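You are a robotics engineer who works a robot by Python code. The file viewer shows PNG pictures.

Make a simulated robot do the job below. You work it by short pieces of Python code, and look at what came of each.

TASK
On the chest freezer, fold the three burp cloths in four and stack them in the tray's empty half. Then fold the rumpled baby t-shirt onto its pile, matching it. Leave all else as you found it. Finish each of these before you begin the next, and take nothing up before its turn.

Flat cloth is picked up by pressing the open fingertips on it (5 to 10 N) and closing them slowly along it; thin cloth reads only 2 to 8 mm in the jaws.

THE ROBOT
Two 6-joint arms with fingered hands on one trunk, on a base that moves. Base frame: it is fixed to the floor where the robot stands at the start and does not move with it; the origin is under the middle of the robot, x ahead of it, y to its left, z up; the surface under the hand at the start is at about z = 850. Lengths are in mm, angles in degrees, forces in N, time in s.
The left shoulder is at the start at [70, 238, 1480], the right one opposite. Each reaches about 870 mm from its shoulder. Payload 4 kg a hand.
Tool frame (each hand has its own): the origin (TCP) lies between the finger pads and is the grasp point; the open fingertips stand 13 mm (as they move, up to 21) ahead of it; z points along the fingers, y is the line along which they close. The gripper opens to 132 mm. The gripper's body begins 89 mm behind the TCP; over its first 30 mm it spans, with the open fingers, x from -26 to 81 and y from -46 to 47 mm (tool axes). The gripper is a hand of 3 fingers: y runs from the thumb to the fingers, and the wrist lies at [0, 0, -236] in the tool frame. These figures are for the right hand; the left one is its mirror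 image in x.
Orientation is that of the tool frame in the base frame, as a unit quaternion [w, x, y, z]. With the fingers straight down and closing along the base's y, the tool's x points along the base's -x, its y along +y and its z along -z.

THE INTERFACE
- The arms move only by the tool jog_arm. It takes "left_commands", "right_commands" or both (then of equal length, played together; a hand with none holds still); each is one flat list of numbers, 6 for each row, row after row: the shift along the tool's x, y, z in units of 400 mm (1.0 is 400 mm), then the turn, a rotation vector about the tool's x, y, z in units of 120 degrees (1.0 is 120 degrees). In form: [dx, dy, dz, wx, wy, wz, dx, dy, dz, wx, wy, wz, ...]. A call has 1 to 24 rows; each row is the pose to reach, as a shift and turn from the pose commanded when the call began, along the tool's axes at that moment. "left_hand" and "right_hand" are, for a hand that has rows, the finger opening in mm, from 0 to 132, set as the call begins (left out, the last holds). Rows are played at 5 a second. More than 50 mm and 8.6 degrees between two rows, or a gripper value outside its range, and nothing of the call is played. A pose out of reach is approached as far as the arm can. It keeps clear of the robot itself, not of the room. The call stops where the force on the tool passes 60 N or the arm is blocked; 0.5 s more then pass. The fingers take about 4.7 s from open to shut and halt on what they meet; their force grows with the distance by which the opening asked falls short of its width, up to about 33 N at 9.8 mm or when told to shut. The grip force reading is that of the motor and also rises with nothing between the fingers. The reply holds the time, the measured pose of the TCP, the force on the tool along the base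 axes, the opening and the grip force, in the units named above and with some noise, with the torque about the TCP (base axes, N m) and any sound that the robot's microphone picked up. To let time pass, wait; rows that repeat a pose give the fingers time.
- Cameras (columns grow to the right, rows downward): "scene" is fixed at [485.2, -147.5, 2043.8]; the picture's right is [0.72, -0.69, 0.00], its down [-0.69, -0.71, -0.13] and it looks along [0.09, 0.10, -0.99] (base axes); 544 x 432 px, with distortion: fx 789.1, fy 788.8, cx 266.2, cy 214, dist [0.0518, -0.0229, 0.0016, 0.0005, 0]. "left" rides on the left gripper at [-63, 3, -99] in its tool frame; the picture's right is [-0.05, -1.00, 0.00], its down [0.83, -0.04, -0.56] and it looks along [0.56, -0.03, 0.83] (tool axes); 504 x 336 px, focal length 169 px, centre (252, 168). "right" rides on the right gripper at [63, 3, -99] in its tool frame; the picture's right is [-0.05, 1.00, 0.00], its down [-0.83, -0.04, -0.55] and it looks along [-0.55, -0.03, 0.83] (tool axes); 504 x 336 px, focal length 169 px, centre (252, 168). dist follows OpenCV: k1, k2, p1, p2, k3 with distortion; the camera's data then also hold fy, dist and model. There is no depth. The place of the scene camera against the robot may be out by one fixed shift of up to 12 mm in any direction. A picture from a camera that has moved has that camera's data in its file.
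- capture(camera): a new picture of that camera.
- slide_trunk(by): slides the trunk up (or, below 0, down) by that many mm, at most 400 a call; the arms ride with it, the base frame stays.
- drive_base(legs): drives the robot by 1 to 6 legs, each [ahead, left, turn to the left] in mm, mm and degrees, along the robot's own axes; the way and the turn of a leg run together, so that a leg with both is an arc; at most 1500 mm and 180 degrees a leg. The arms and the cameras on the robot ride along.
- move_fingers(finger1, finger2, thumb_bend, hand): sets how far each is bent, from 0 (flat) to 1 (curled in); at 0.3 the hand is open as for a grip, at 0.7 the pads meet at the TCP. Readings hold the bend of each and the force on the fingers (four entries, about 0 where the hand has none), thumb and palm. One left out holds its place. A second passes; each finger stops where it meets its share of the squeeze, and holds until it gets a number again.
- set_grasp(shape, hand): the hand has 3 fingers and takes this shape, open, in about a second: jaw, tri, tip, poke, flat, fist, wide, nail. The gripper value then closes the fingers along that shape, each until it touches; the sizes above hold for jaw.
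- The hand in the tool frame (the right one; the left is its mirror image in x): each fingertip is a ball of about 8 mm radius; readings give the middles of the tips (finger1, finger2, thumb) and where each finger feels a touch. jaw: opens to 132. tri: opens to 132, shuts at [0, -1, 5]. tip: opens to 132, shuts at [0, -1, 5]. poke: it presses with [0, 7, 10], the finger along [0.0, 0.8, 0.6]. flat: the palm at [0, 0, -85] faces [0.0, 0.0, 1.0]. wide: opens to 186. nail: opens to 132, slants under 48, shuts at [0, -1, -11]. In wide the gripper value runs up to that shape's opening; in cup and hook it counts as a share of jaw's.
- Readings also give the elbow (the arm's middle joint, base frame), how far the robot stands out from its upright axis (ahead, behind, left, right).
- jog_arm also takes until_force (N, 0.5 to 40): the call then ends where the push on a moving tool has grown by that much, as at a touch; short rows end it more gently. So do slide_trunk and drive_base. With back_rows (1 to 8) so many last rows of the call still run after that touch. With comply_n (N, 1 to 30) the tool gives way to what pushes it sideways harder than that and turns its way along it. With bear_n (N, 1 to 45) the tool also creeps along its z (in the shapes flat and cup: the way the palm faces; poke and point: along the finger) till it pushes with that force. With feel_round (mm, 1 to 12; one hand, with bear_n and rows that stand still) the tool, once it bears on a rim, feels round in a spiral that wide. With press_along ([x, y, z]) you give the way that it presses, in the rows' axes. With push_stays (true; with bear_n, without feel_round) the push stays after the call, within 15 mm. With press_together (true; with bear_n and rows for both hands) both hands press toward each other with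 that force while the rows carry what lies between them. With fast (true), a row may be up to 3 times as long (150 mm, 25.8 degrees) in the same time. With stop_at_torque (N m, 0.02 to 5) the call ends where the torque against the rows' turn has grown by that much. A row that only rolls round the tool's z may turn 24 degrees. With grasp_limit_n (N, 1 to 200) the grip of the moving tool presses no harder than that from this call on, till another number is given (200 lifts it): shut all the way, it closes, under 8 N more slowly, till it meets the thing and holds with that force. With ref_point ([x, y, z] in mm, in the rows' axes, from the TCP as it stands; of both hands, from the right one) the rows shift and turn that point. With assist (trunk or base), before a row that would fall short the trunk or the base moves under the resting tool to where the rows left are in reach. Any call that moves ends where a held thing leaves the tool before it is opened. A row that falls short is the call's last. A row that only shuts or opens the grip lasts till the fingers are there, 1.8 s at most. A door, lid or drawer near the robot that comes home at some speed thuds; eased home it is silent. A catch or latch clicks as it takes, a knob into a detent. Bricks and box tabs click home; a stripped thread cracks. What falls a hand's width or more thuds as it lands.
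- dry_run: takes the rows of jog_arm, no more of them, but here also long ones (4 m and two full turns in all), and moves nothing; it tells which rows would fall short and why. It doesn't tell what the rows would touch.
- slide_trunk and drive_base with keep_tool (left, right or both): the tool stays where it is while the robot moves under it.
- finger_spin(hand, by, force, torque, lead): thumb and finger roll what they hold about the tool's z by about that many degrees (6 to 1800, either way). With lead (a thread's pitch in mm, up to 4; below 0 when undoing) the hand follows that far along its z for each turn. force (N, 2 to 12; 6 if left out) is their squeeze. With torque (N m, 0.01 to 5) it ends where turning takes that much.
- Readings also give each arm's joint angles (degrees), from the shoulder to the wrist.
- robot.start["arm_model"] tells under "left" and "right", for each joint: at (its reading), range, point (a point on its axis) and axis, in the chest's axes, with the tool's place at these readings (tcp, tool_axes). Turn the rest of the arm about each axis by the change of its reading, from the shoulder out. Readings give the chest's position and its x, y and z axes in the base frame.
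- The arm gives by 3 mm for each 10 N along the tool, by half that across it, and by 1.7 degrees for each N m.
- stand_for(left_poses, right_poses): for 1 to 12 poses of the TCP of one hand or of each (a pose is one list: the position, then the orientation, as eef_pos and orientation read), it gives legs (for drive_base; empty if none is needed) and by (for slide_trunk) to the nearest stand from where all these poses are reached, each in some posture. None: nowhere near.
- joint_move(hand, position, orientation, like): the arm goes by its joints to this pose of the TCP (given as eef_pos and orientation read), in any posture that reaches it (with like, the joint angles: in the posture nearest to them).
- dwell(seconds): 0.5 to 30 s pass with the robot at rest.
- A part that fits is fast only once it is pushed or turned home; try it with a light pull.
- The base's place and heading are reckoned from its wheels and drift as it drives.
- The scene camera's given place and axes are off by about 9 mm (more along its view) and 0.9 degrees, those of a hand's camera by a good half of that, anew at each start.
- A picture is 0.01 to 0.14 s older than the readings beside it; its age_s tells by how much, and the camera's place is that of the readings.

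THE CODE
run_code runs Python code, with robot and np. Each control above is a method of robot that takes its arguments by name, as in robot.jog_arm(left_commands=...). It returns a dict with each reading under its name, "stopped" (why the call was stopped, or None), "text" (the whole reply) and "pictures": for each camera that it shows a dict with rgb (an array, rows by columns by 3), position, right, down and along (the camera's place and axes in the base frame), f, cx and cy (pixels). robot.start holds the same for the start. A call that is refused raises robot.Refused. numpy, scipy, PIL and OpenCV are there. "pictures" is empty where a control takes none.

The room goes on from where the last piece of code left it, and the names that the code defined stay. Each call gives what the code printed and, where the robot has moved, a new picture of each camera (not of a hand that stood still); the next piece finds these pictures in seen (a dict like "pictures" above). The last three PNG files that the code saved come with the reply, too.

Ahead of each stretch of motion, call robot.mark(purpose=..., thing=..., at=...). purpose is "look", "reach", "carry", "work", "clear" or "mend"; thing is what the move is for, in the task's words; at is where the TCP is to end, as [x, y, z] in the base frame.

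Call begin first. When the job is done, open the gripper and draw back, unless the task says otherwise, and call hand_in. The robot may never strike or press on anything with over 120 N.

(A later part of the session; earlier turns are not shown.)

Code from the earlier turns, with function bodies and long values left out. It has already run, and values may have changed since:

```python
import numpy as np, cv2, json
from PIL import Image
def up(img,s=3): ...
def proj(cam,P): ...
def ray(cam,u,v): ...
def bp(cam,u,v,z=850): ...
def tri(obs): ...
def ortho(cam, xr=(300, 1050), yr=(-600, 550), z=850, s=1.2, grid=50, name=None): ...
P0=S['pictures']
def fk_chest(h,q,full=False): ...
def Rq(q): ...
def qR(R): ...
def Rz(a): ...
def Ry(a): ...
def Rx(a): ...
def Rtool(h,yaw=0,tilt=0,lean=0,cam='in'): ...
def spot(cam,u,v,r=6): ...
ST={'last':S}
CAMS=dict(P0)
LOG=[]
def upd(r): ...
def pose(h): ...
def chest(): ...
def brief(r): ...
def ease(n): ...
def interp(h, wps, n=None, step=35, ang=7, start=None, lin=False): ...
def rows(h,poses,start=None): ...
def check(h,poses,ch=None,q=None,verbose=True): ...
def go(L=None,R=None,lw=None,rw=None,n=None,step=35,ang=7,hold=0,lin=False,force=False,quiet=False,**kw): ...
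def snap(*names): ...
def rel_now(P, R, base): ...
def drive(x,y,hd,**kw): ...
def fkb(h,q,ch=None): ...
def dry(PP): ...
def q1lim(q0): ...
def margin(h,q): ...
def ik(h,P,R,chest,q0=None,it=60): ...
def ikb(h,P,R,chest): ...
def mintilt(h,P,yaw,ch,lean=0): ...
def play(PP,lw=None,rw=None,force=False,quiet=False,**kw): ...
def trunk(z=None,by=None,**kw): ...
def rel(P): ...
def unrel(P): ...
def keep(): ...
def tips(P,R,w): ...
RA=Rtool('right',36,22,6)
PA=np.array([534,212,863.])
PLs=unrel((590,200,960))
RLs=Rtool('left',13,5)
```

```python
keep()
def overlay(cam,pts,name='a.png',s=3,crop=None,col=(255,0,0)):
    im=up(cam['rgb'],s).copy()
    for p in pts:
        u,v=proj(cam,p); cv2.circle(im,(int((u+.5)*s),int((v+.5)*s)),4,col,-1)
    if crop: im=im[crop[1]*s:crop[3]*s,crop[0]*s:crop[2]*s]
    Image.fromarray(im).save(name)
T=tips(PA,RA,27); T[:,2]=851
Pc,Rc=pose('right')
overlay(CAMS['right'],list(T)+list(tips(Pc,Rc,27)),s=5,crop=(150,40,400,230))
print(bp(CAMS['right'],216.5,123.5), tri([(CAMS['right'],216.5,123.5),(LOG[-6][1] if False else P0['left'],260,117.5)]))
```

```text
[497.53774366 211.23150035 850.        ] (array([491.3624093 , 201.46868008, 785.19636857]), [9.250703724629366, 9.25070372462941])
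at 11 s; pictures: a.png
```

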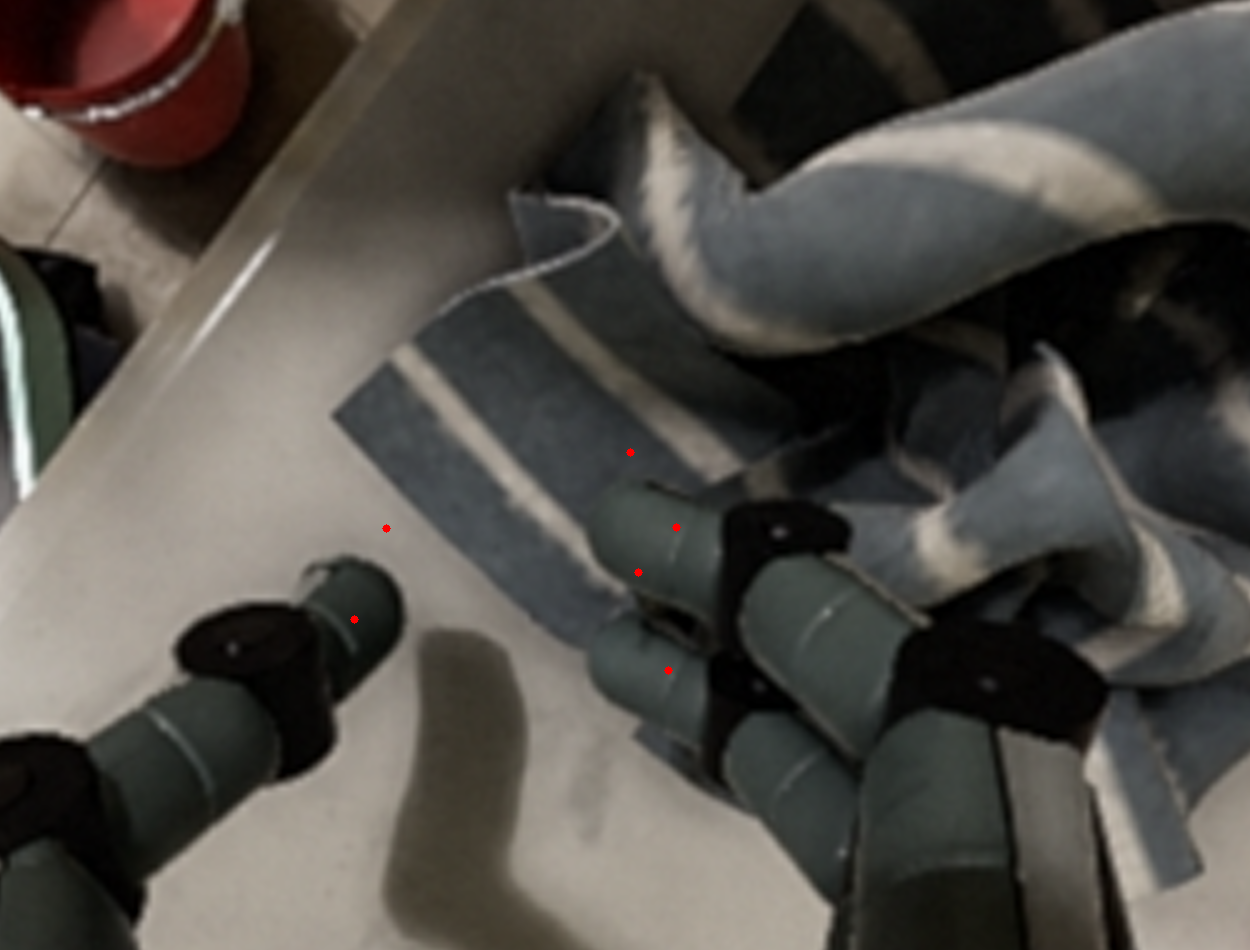

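```python
c=CAMS['right']
print({k:v for k,v in c.items() if k!='rgb'})
print(bp(c,*spot(c,188,296,6)),bp(c,*spot(c,242,257,4)))
ortho(c,xr=(470,720),yr=(110,400),s=4,grid=20,name='a.png')
sc=[l[1] for l in LOG if l[0]=='scene']
Image.fromarray(np.hstack([up(s['rgb'][0:190,60:250],4) for s in sc[-2:]])).save('b.png')
```

```text
{'position': array([ 518.4,  213.3, 1005.2]), 'right': array([0.8352, 0.544 , 0.0814]), 'down': array([ 0.5223, -0.8307,  0.1927]), 'along': array([ 0.1724, -0.1184, -0.9779]), 'f': 169.0, 'cx': 252.0, 'cy': 168.0, 'age_s': 0.127}
[562.19518659  42.7215437  850.        ] [588.09913316 109.77560675 850.        ]
at 11 s; pictures: a.png, b.png
```

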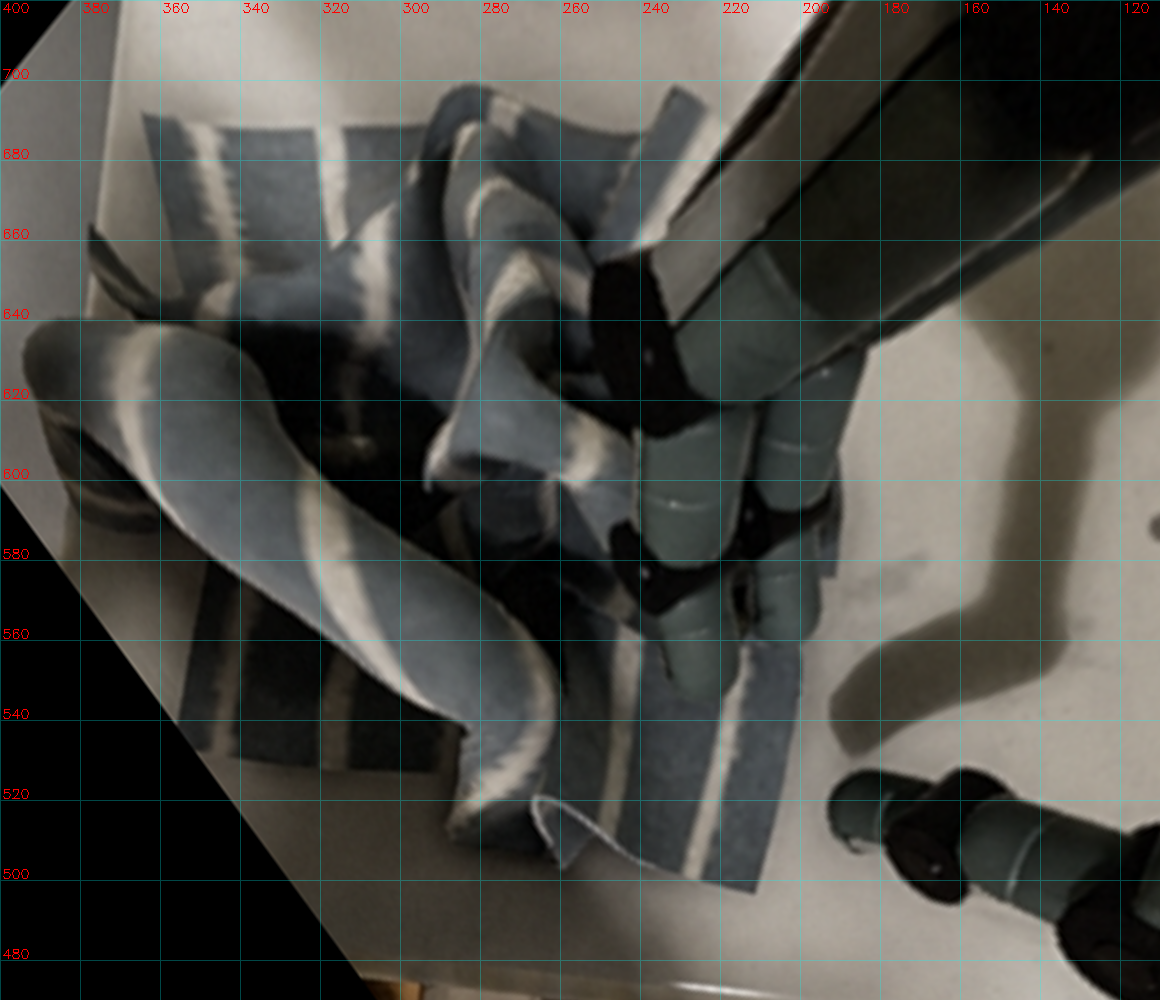

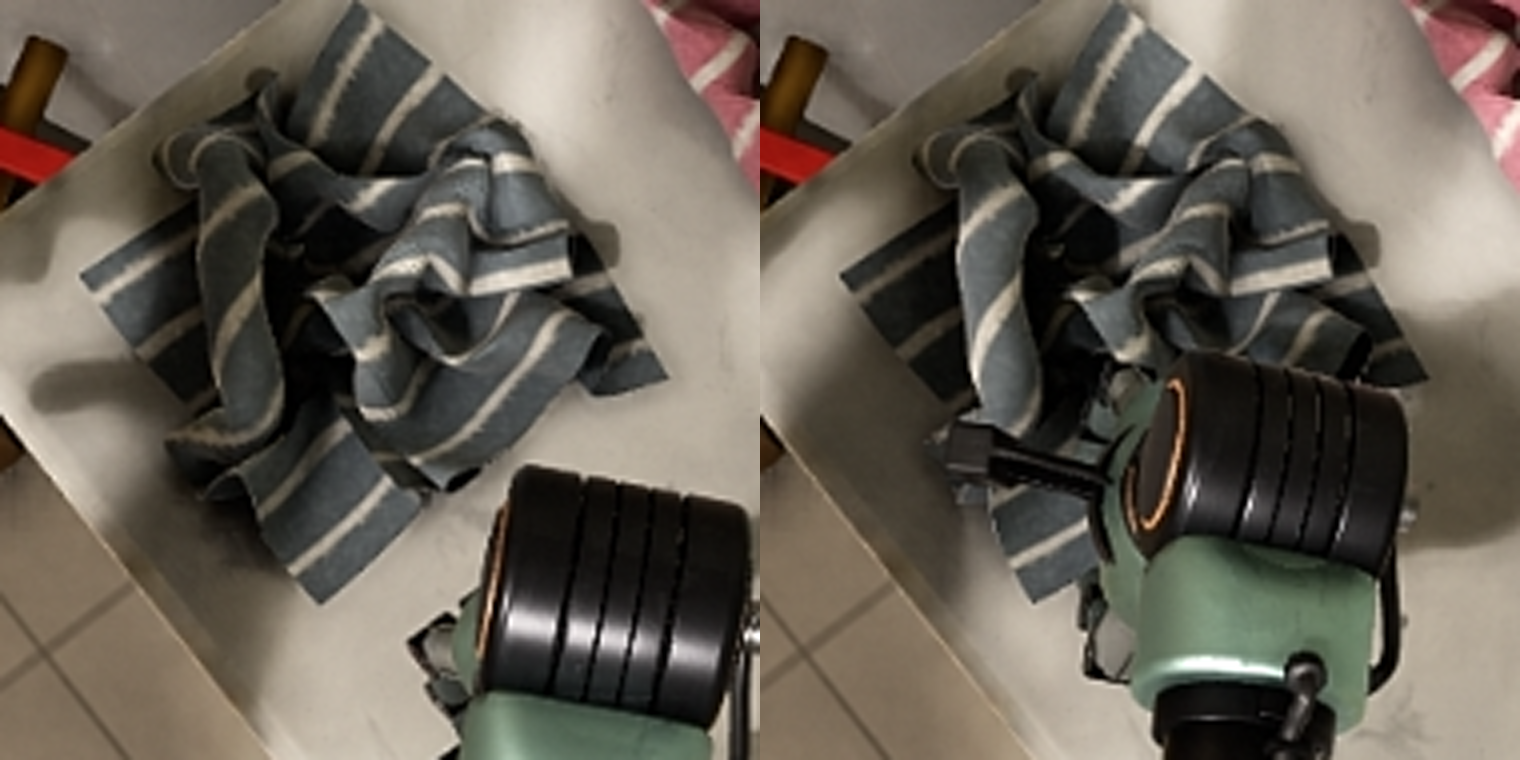

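```python
def tcp_for_thumb(th,R,w,zs=850):
    T=tips((0,0,0),R,w); P=np.array([th[0],th[1],0.])-T[2]; P[2]=zs+8-T[:,2].min(); return P
for yaw,t,ln in [(36,22,6),(36,26,6),(32,26,6),(30,28,6),(33,28,7)]:
    R_=Rtool('right',yaw,t,ln);P_=tcp_for_thumb((503,215),R_,27)
    print(yaw,t,ln,P_.round(1),round(ikb('right',P_,R_,chest())[0],1),round(ikb('right',P_+[0,0,20],R_,chest())[0],1),tips(P_,R_,27).round(0).tolist(),dry({'right':[(P_+[0,0,15],R_),(P_,R_)]})['text'][:60])
```

```text
36 22 6 [522.1 227.  864.4] 0.1 -1.2 [[533.0, 250.0, 867.0], [546.0, 233.0, 858.0], [503.0, 215.0, 858.0]] right hand would fall short: row 1 (row 1: the arm would mee
36 26 6 [522.3 226.8 865. ] 1.7 0.5 [[533.0, 250.0, 868.0], [546.0, 234.0, 858.0], [503.0, 215.0, 859.0]] every row is in reach
right fingertips at the last pose, as 
32 26 6 [523.  225.4 865. ] 0.7 -0.4 [[535.0, 248.0, 868.0], [547.0, 231.0, 858.0], [503.0, 215.0, 859.0]] every row is in reach
right fingertips at the last pose, as 
30 28 6 [523.4 224.6 865.3] 1.1 -0.0 [[536.0, 247.0, 869.0], [548.0, 229.0, 858.0], [503.0, 215.0, 859.0]] every row is in reach
right fingertips at the last pose, as 
33 28 7 [522.8 225.6 864.9] 1.4 0.3 [[535.0, 248.0, 869.0], [547.0, 231.0, 858.0], [503.0, 215.0, 858.0]] every row is in reach
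right fingertips at the last pose, as
at 11 s; pictures: scene
```

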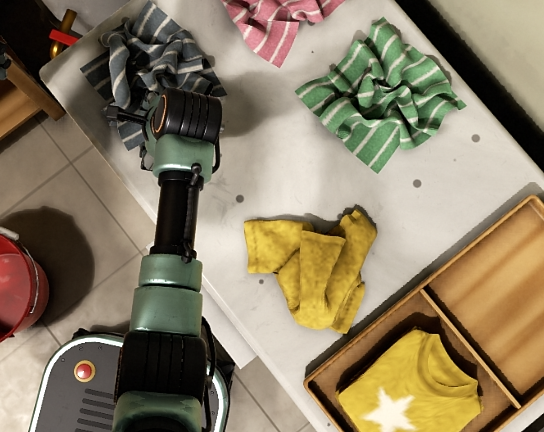

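```python
RA=Rtool('right',34,27,6.5);PA=tcp_for_thumb((503,215),RA,27)
robot.mark(purpose='reach',thing='blue burp cloth',at=PA.tolist())
pp=interp('right',[(PA+[2,-3,24],RA)],3)+[(PA+[0,0,dz],RA) for dz in (18,13,8,4,0,-4,-8,-12)]
r=play({'right':pp},until_force=5)
print({k:v for k,v in r.items() if k.startswith('right')})
```

```text
NOTE ["right joints allow a turn about the tool's z of: [170.0, -170.0]", "stopped in row 9 (right hand): the force on the tool changed by as much as was asked; the commanded pose now lies on the row's line, as far along as the tool got"]
t 13.8 stopped stopped in row 9 (right hand): the force on the tool changed by as much as was asked; the commanded pose now lies on the row's line, as far along as the tool got
  left [421.1, 399.4, 959.3] F [-0.4, 0.0, 0.0] w 27.2 gf 0.0 q [35.5, -2.0, 0.0, 61.7, 3.2, -98.9, -18.1]
  right [522.4, 224.8, 868.6] F [0.1, 0.7, 1.8] w 27.9 gf 0.0 q [33.2, -13.0, 0.0, 41.8, 16.5, -67.7, -2.0]
{'right_eef_pos': [522.4, 224.8, 868.6], 'right_orientation': [-0.178, 0.443, 0.865, 0.157], 'right_ft_force': [0.1, 0.7, 1.8], 'right_torque': [-0.18, 0.01, 0.05], 'right_gripper_width': 27.9, 'right_gripper_force': 0.0, 'right_shape': 'jaw', 'right_bend': [0.62, 0.62, 0.61], 'right_finger forces': [0.0, 0.0, 0.0, 0.0, 1.2, 0.0], 'right_fingertips': [[11.8, 22.5, 4.8], [-11.5, 22.3, 4.9], [0.2, -23.3, 3.9]], 'right_touch': [None, None, [-4.4, -24.6, 14.4]], 'right_joint angles': [33.2, -13.0, 0.0, 41.8, 16.5, -67.7, -2.0], 'right_elbow': [344.0, -86.0, 1186.0], "right joints allow a turn about the tool's z of": [170.0, -170.0]}
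at 14 s; pictures: scene, right
```

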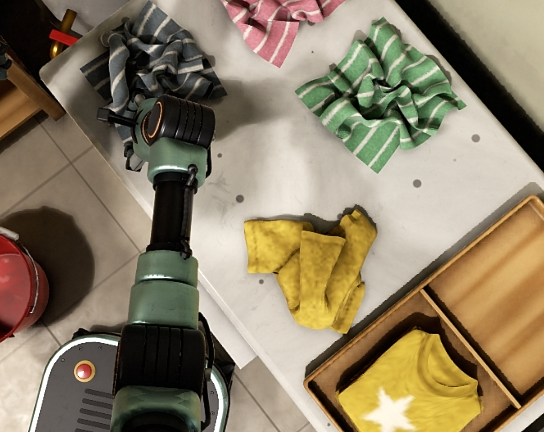

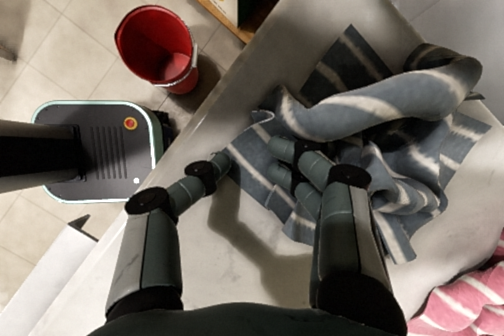

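```python
keep()
def zoom(c,crop=(150,60,400,270),s=5,name='a.png',gain=1.0):
    cam=CAMS[c] if isinstance(c,str) else c
    im=up(cam['rgb'][crop[1]:crop[3],crop[0]:crop[2]],s)
    if gain!=1: im=(255*(im/255.)**(1/gain)).astype(np.uint8)
    if name: Image.fromarray(im).save(name)
    return im
zoom('right',gain=1.3)
P,R=pose('right'); print(P+R@np.array([-4.4,-24.6,14.4]))
```

```text
[502.15467398 214.11294186 851.05595365]
at 14 s; pictures: a.png
```

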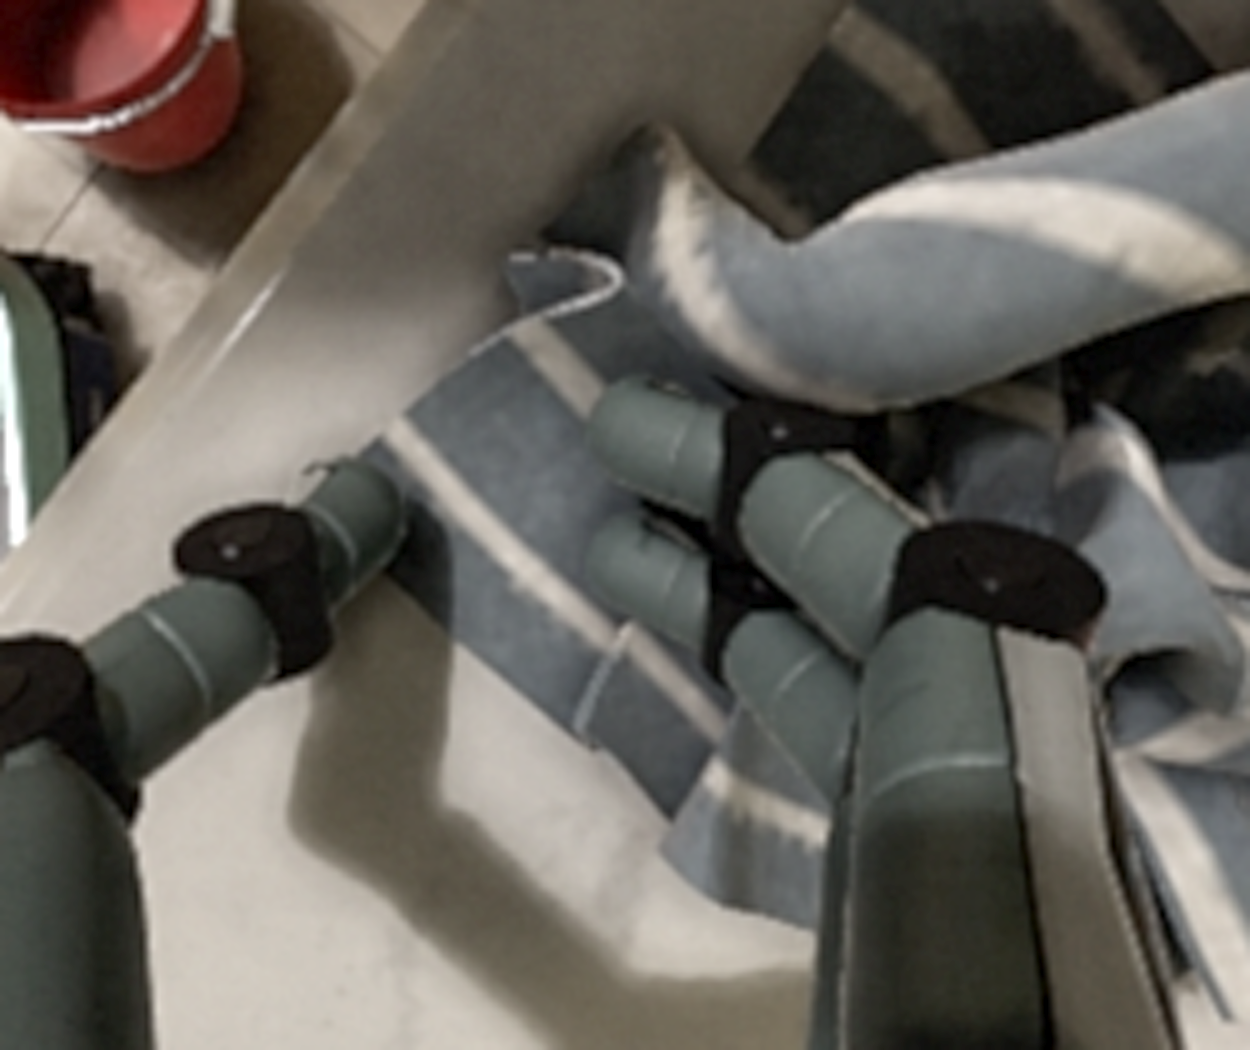

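```python
def hs(r,h):
    print(h,r[h+'_eef_pos'],'F',r[h+'_ft_force'],'w',r[h+'_gripper_width'],'gf',r[h+'_gripper_force'],'ff',r.get(h+'_finger forces'),'tips',r.get(h+'_fingertips'),'touch',r.get(h+'_touch'))
def extra(r): return [l for l in r['text'].split('\n') if not l.startswith(('time_s','left_','right_','trunk travel','robot x','stands out','chest ','left joints','right joints'))]
robot.mark(purpose='work',thing='blue burp cloth',at=PA.tolist())
P,R=pose('right'); dn=(R.T@np.array([0,0,-1.])).tolist()
r=upd(robot.jog_arm(right_commands=[0.0]*6*3,bear_n=6,press_along=dn)); hs(r,'right'); print(extra(r),r['time_s'])
r=upd(robot.jog_arm(right_commands=[0.0]*6*8,right_hand=0,bear_n=6,press_along=dn)); hs(r,'right'); print(extra(r),r['time_s'])
snap('right'); zoom('right',gain=1.3);
```

```text
right [522.5, 224.9, 868.5] F [-0.6, -0.2, 6.4] w 27.9 gf 0.1 ff [0.1, 0.0, 0.1, 0.0, 5.8, 0.0] tips [[11.8, 22.5, 4.8], [-11.5, 22.3, 4.9], [0.2, -23.3, 3.9]] touch [None, None, [-4.7, -24.5, 13.9]]
[] 14.8
right [521.7, 225.1, 867.4] F [0.3, 0.7, 0.5] w 0.0 gf 33.1 ff [0.1, 0.0, 0.1, 0.0, 0.0, 0.0] tips [[11.6, -9.2, -0.1], [-12.5, -4.5, 0.0], [-0.5, 9.7, -1.9]] touch None
[] 17.9
at 18 s; pictures: scene, right, a.png
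```

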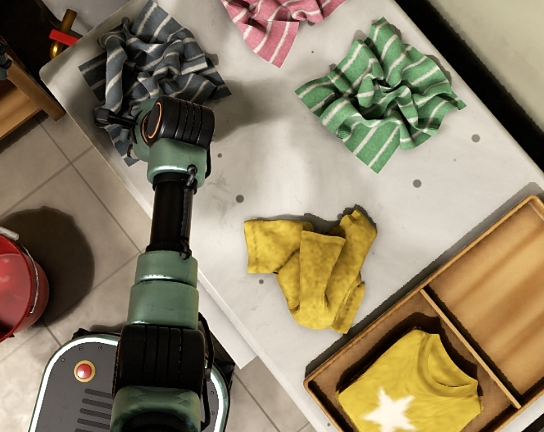

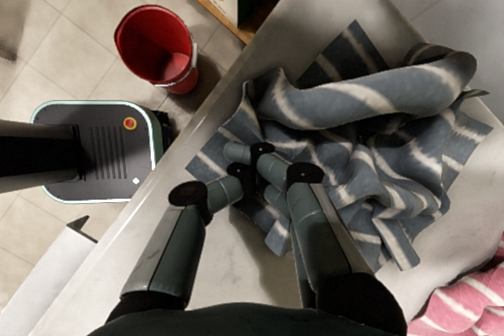

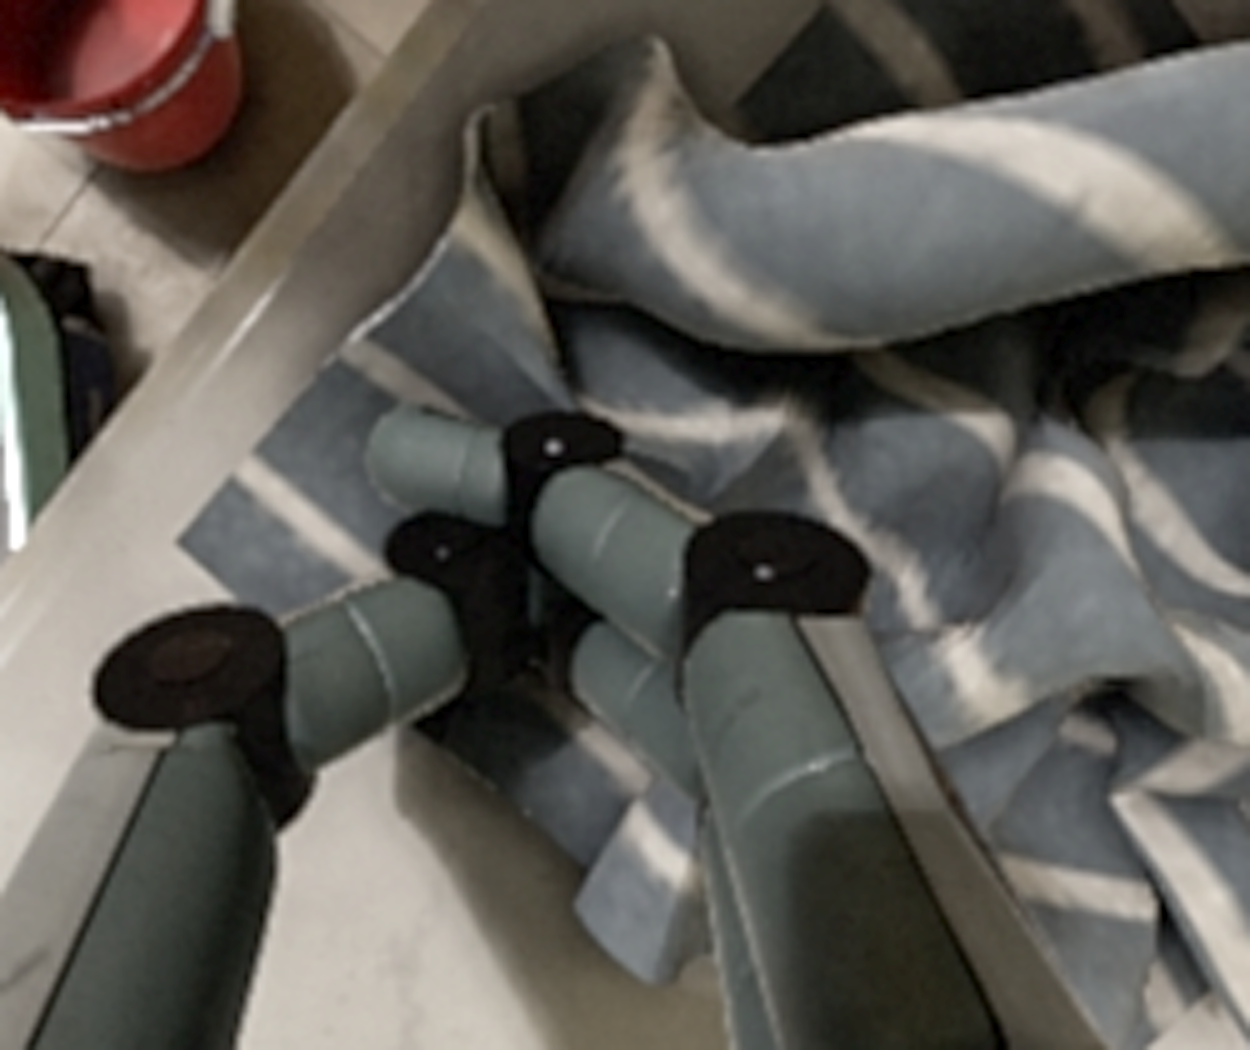

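```python
robot.mark(purpose='mend',thing='blue burp cloth',at=(P+[0,-8,24]).tolist())
P,R=pose('right')
r=play({'right':[(P-10*R[:,2],R),(P-22*R[:,2],R),(P-26*R[:,2],R)]},quiet=True)
r=play({'right':[pose('right')]*3},rw=50); hs(r,'right')
snap('right'); zoom('right',gain=1.3,crop=(120,40,420,270),s=4)
ortho(CAMS['right'],xr=(450,700),yr=(110,400),s=4,grid=20,name='b.png');
```

```text
NOTE ["right joints allow a turn about the tool's z of: [170.0, -170.0]"]
t 21.1 stopped None
  left [420.9, 399.3, 959.2] F [-0.4, 0.1, 0.0] w 27.2 gf 0.0 q [35.4, -2.0, 0.0, 61.8, 3.2, -98.9, -18.1]
  right [526.8, 213.9, 890.6] F [-0.2, 0.6, 0.0] w 50.7 gf 0.0 q [29.9, -12.6, 0.0, 51.5, 15.9, -74.2, -0.9]
right [526.8, 213.9, 890.6] F [-0.2, 0.6, 0.0] w 50.7 gf 0.0 ff [0.1, 0.0, 0.0, 0.0, 0.1, 0.1] tips [[12.3, 32.7, 6.2], [-11.9, 33.7, 5.7], [0.0, -34.6, 4.3]] touch None
at 21 s; pictures: scene, right, a.png, b.png
```

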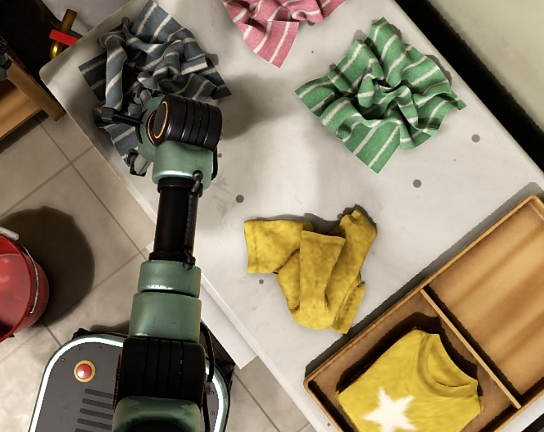

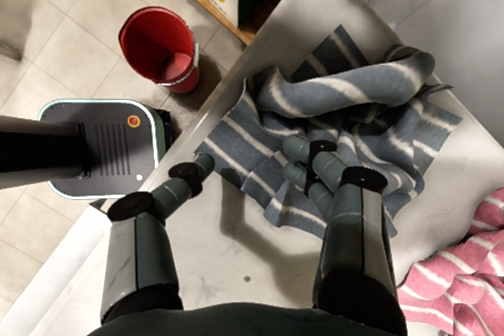

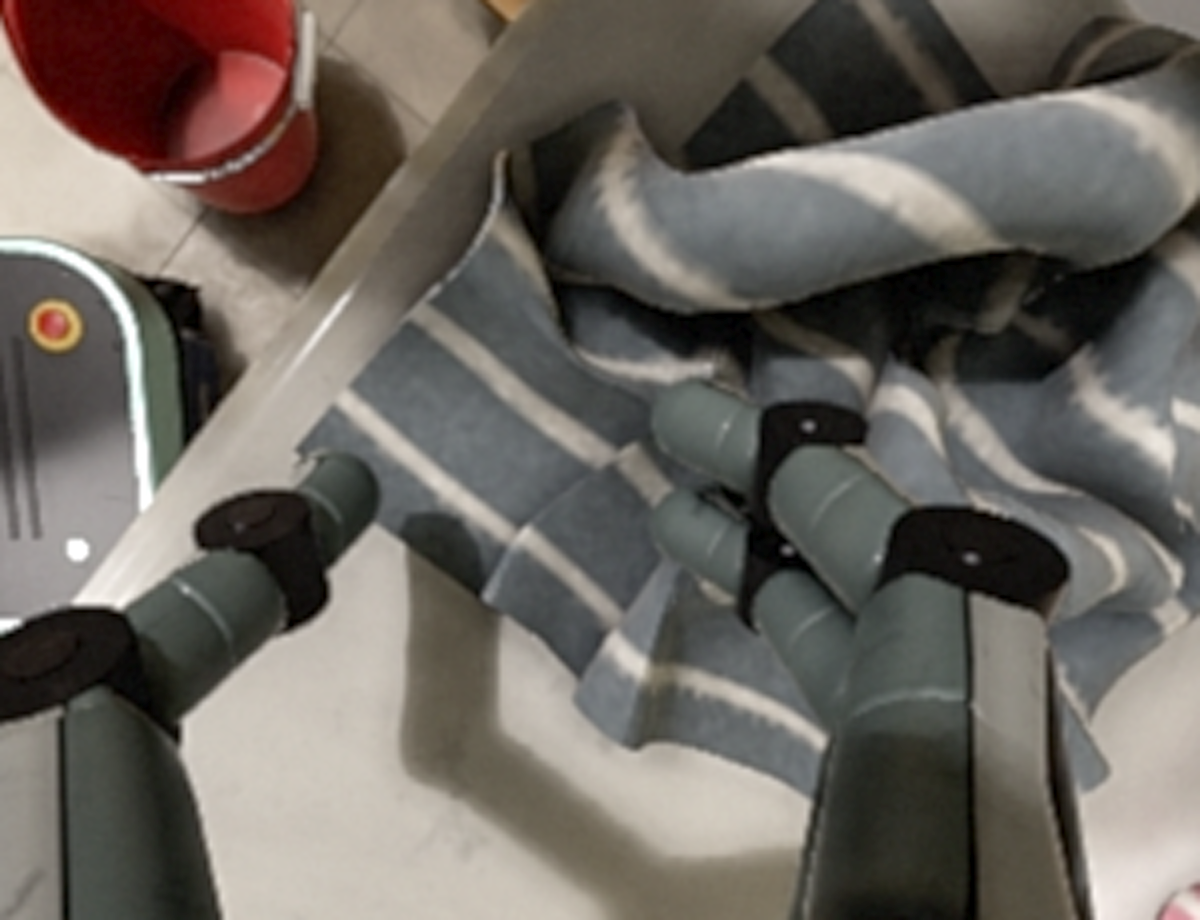

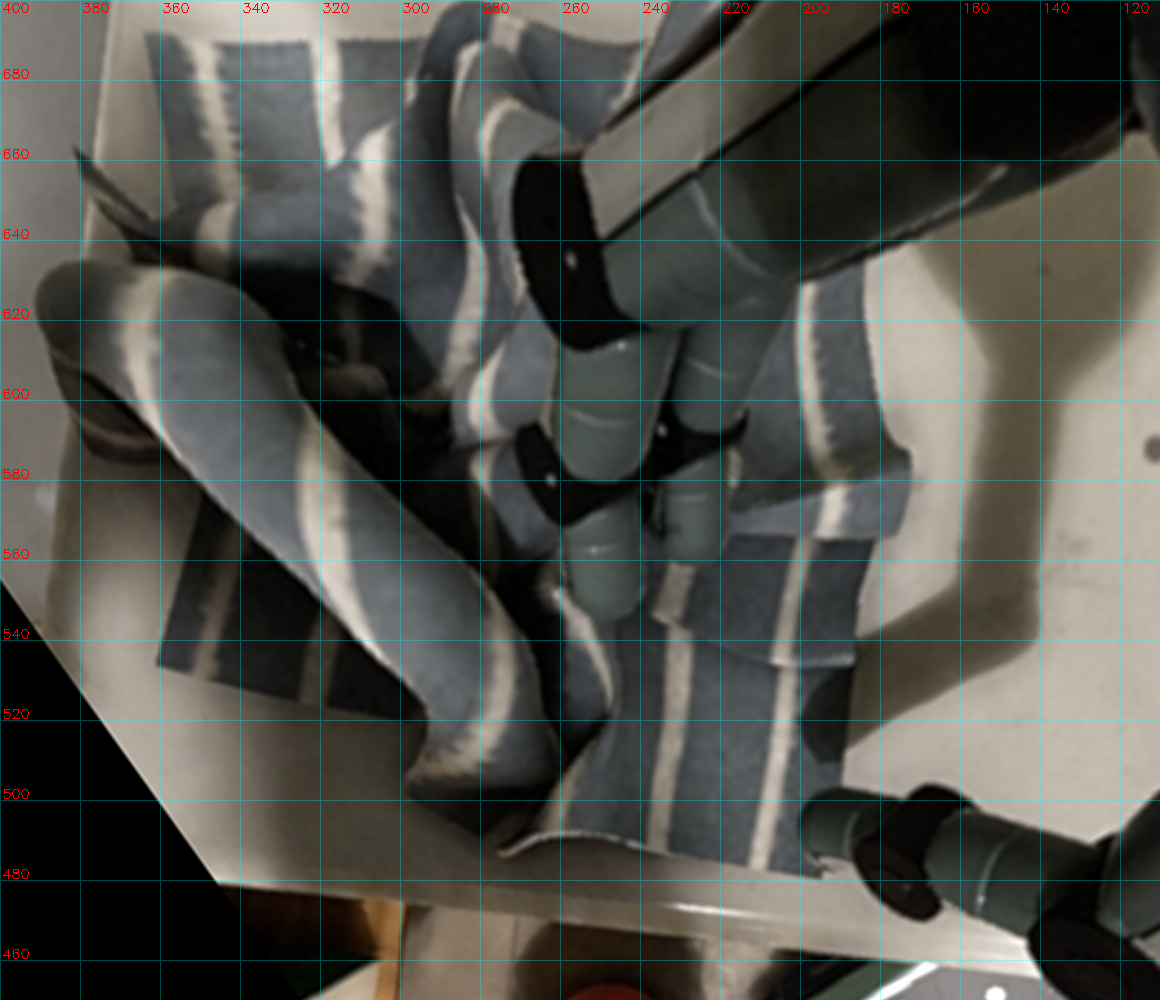

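```python
RA=Rtool('right',36,28,4);PA=tcp_for_thumb((491,203),RA,32)
print(PA,tips(PA,RA,32).round(1),ikb('right',PA,RA,chest()))
robot.mark(purpose='reach',thing='blue burp cloth',at=PA.tolist())
pp=interp('right',[(PA+[2,-4,24],RA)],4)+[(PA+[0,0,dz],RA) for dz in (17,11,7,4,1,-2,-5,-8)]
r=play({'right':pp},rw=32,until_force=4); hs(r,'right')
P,R=pose('right'); dn=(R.T@np.array([0,0,-1.])).tolist()
r=upd(robot.jog_arm(right_commands=[0.0]*6*3,bear_n=7,press_along=dn)); hs(r,'right')
snap('right'); zoom('right',gain=1.3,crop=(120,40,420,270),s=4);
```

```text
[512.50677206 216.2463596  865.92210286] [[525.2 241.1 869.1]
 [538.1 224.7 858. ]
 [491.  203.  860.5]] (1.842502511802257, array([ 34.25606631, -12.02151407,   0.        ,  38.79873262,
        19.09693008, -69.38912638,  -3.88987514]))
NOTE ["right joints allow a turn about the tool's z of: [170.0, -160.0]", "stopped in row 11 (right hand): the force on the tool changed by as much as was asked; the commanded pose now lies on the row's line, as far along as the tool got"]
t 23.9 stopped stopped in row 11 (right hand): the force on the tool changed by as much as was asked; the commanded pose now lies on the row's line, as far along as the tool got
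  left [420.9, 399.4, 959.4] F [0.0, 0.3, 0.1] w 27.2 gf 0.0 q [35.5, -2.0, 0.0, 61.7, 3.2, -98.9, -18.1]
  right [512.7, 216.8, 869.2] F [-0.5, 0.5, 2.5] w 32.5 gf 0.1 q [33.1, -12.5, 0.0, 42.0, 18.2, -71.1, -3.4]
right [512.7, 216.8, 869.2] F [-0.5, 0.5, 2.5] w 32.5 gf 0.1 ff [0.1, 1.8, 0.0, 0.1, 0.0, 0.0] tips [[12.6, 24.0, 5.2], [-12.4, 23.0, 4.7], [-0.3, -24.5, 4.2]] touch [None, [-16.1, 22.1, 14.5], None]
right [512.7, 216.8, 869.0] F [-0.5, 0.2, 7.0] w 32.5 gf 0.1 ff [0.0, 6.8, 0.0, 0.1, 0.0, 0.0] tips [[12.6, 24.0, 5.2], [-12.4, 23.0, 4.7], [-0.3, -24.5, 4.2]] touch [None, [-16.5, 21.5, 13.6], None]
at 25 s; pictures: scene, right, a.png
```

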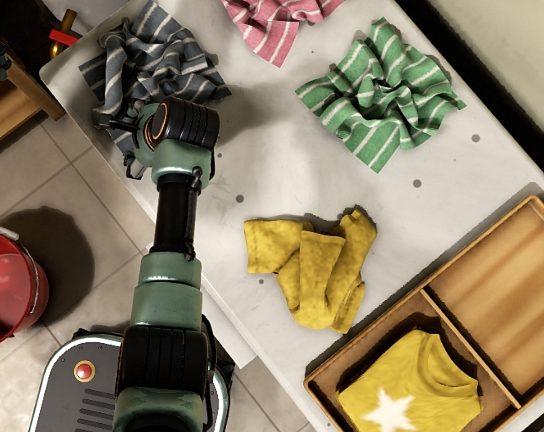

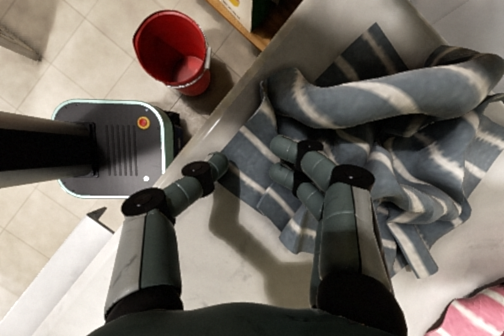

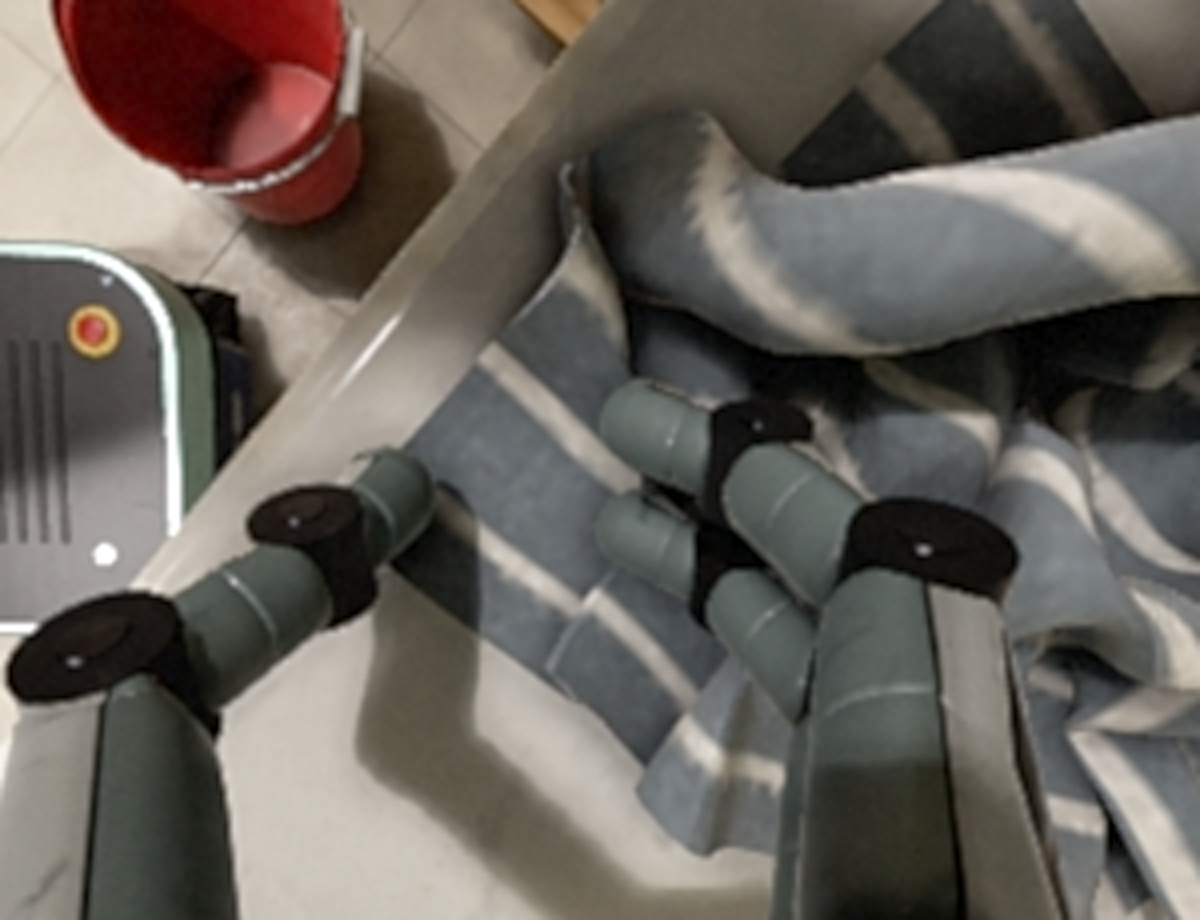

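```python
robot.mark(purpose='work',thing='blue burp cloth',at=pose('right')[0].tolist())
P,R=pose('right'); dn=(R.T@np.array([0,0,-1.])).tolist()
R2=Rtool('right',36,28,5.8)
r=upd(robot.jog_arm(right_commands=rows('right',[(P+[0,0,-0.6],R2)]*3),bear_n=7,press_along=dn)); hs(r,'right')
P,R=pose('right'); dn=(R.T@np.array([0,0,-1.])).tolist()
R2=Rtool('right',36,28,7.5)
r=upd(robot.jog_arm(right_commands=rows('right',interp('right',[(P,R2)],3))+rows('right',[(P,R2)]),right_hand=14,bear_n=7,press_along=dn)); hs(r,'right'); print(extra(r))
snap('right'); zoom('right',gain=1.3,crop=(120,40,420,270),s=4);
```

```text
right [512.5, 216.8, 868.5] F [-1.0, -0.7, 7.3] w 31.4 gf 0.0 ff [0.1, 5.2, 0.1, 0.0, 1.6, 0.1] tips [[12.6, 24.0, 5.2], [-12.4, 23.0, 4.7], [-0.3, -24.5, 4.2]] touch [None, [-15.7, 21.7, 14.0], [-4.6, -27.6, 13.8]]
right [512.3, 215.1, 867.1] F [-0.9, -0.6, 4.4] w 13.1 gf 0.0 ff [0.0, 4.2, 0.0, 0.0, 0.1, 0.1] tips [[11.5, 11.9, 3.5], [-12.1, 9.2, 1.8], [0.4, -12.1, 3.7]] touch [None, [-16.1, 6.2, 11.2], None]
[]
at 27 s; pictures: scene, right, a.png
```

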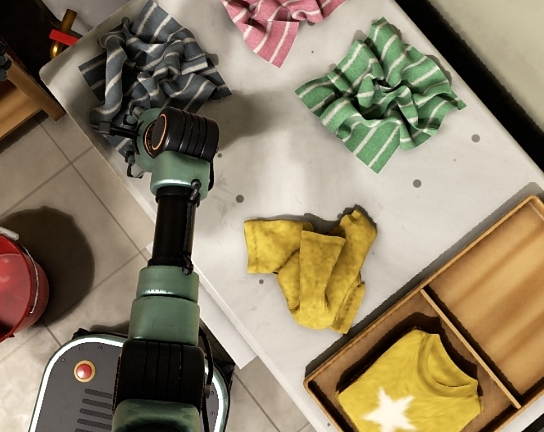

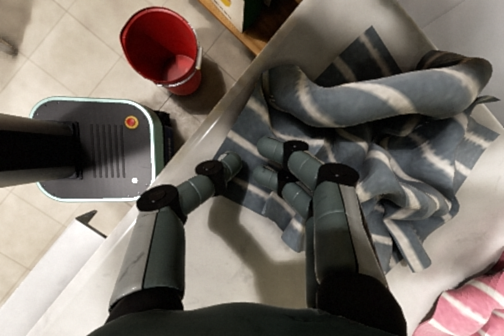

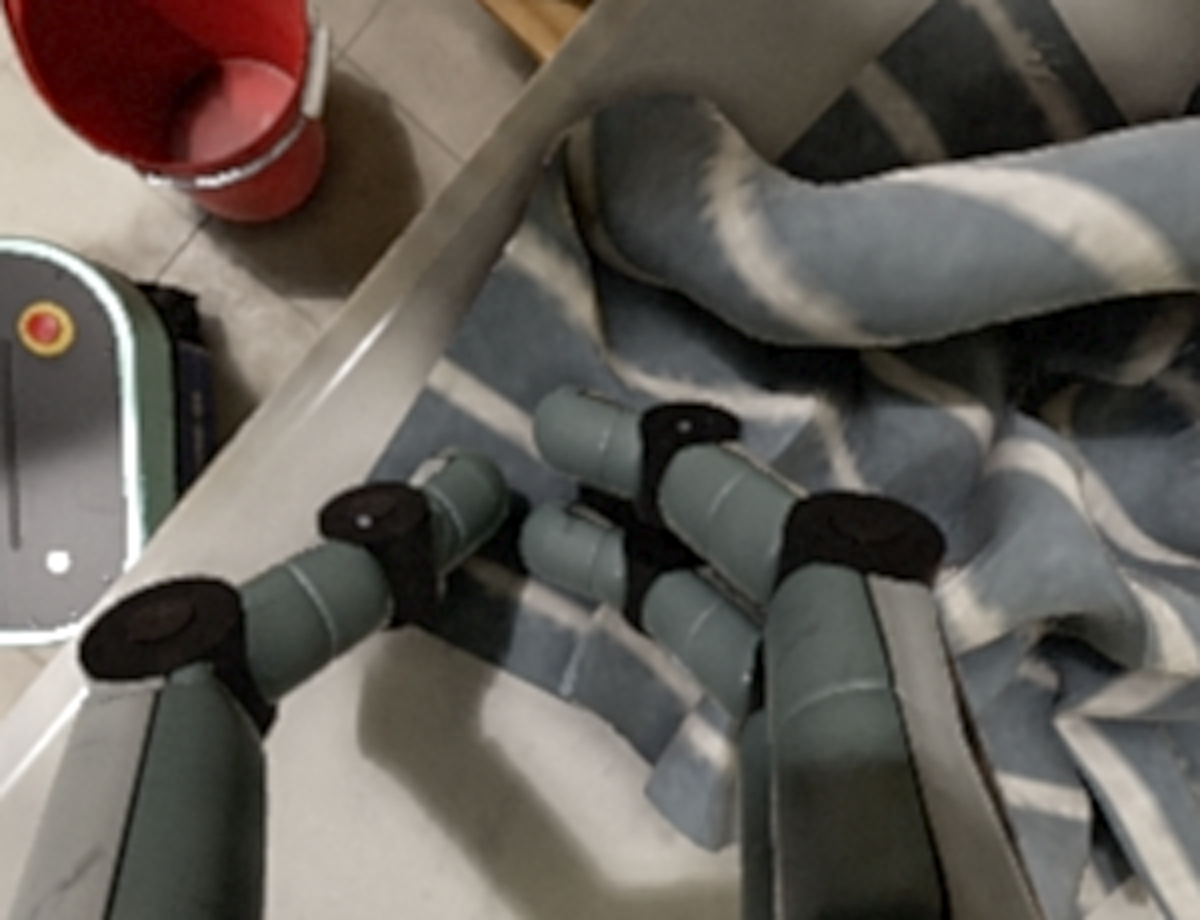

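```python
keep()
sc=CAMS['scene']
print([bp(sc,u,v,290).round() for u,v in [(47,300),(40,312),(30,322),(5,337)]],[bp(sc,u,v,270).round() for u,v in [(55,347),(42,372),(22,431)]])
for base in [(31,-90,33),(10,-55,33),(20,-70,37),(10,-60,36),(30,-80,40)]:
    print(base,rel((510,216,0)).round() ,[(cz,mintilt('right',(510,216,867),36,(base[0]+3,base[1]+2,cz,base[2]),2),mintilt('right',(510,210,890),36,(base[0]+3,base[1]+2,cz,base[2]),2)) for cz in (1445,1430,1415,1400)])
Image.fromarray(up(sc['rgb'][200:432,0:260],4)).save('a.png')
```

```text
[array([169., 220., 290.]), array([141., 211., 290.]), array([111., 210., 290.]), array([ 51., 223., 290.])] [array([110., 135., 270.]), array([ 53., 114., 270.]), array([-60.,  50., 270.])]
(31, -90, 33) [565.  -3.   0.] [(1445, 24, 27), (1430, 27, 30), (1415, 27, 30), (1400, 30, 33)]
(10, -55, 33) [565.  -3.   0.] [(1445, 18, 21), (1430, 18, 21), (1415, 21, 21), (1400, 21, 24)]
(20, -70, 37) [565.  -3.   0.] [(1445, 15, 18), (1430, 18, 18), (1415, 18, 21), (1400, 18, 21)]
(10, -60, 36) [565.  -3.   0.] [(1445, 12, 15), (1430, 15, 18), (1415, 15, 18), (1400, 18, 18)]
(30, -80, 40) [565.  -3.   0.] [(1445, 15, 15), (1430, 15, 18), (1415, 18, 18), (1400, 18, 18)]
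at 27 s; pictures: a.png
```

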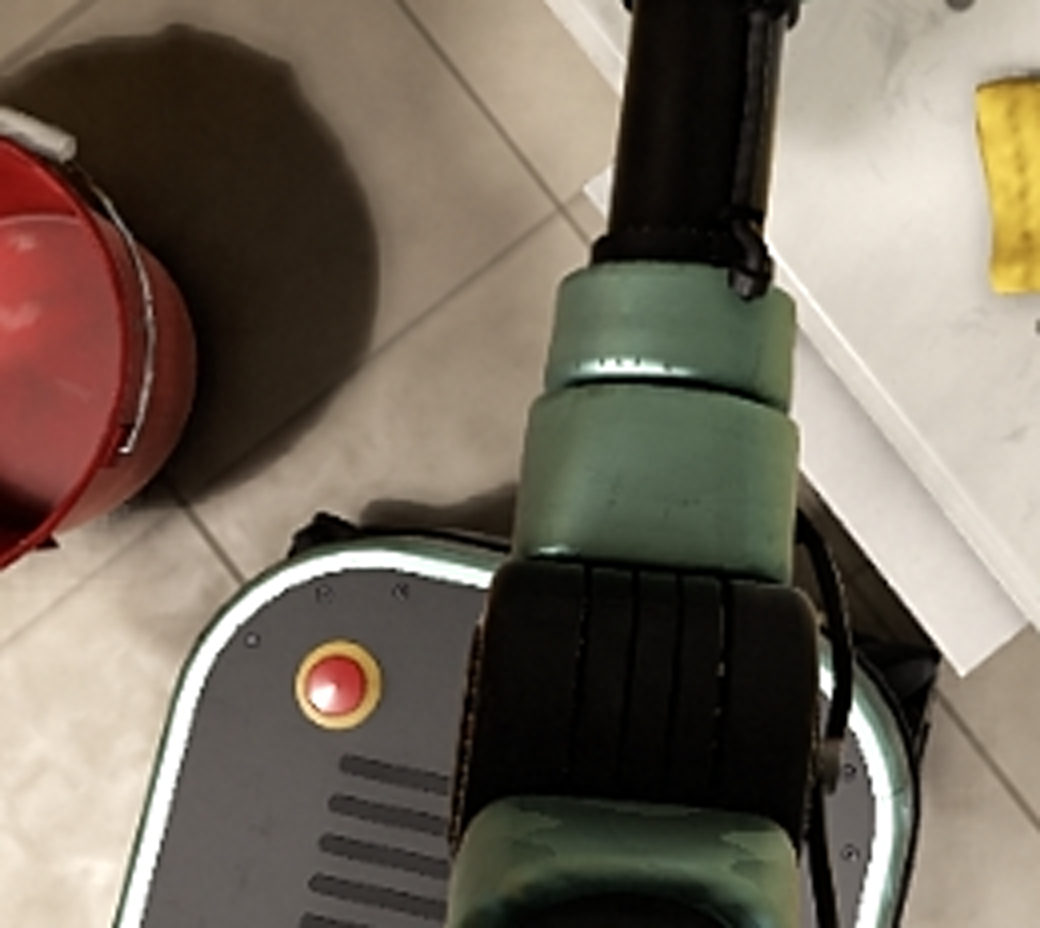

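```python
Ls=[l[1] for l in LOG if l[0]=='left']
print(len(Ls),[c['position'] for c in Ls])
print(bp(Ls[-1],236,128,0),bp(Ls[-2],196,84,0),bp(CAMS['scene'],60,116,0))
print(tri([(Ls[-1],236,128),(Ls[-2],196,84)]))
Image.fromarray(np.vstack([up(Ls[-1]['rgb'],2),up(Ls[-2]['rgb'],2)])).save('a.png')
for base in [(31,-90,43),(25,-95,43),(25,-100,45)]:
    print(base,[(cz,mintilt('right',(510,216,867),36,(base[0]+3,base[1]+2,cz,base[2]),0),mintilt('right',(510,214,890),36,(base[0]+3,base[1]+2,cz,base[2]),0)) for cz in (1445,1430,1415)])
```

```text
5 [array([ 581.8,  351.4, 1133.3]), array([ 462.2,  348.5, 1084.3]), array([ 435.7,  348.5, 1064. ]), array([ 435.7,  348.4, 1064.2]), array([ 434.9,  347.7, 1064.5])]
[444.15599149 654.12972332   0.        ] [717.99306922 471.55088743   0.        ] [465.00598898 617.86699444   0.        ]
(array([ 435.14535814,  347.89364279, 1065.23564962]), [0.4633402916258405, 0.4633402916257811])
(31, -90, 43) [(1445, 6, 9), (1430, 9, 12), (1415, 9, 12)]
(25, -95, 43) [(1445, 3, 6), (1430, 6, 9), (1415, 6, 9)]
(25, -100, 45) [(1445, 0, 3), (1430, 0, 3), (1415, 3, 6)]
at 27 s; pictures: a.png
```

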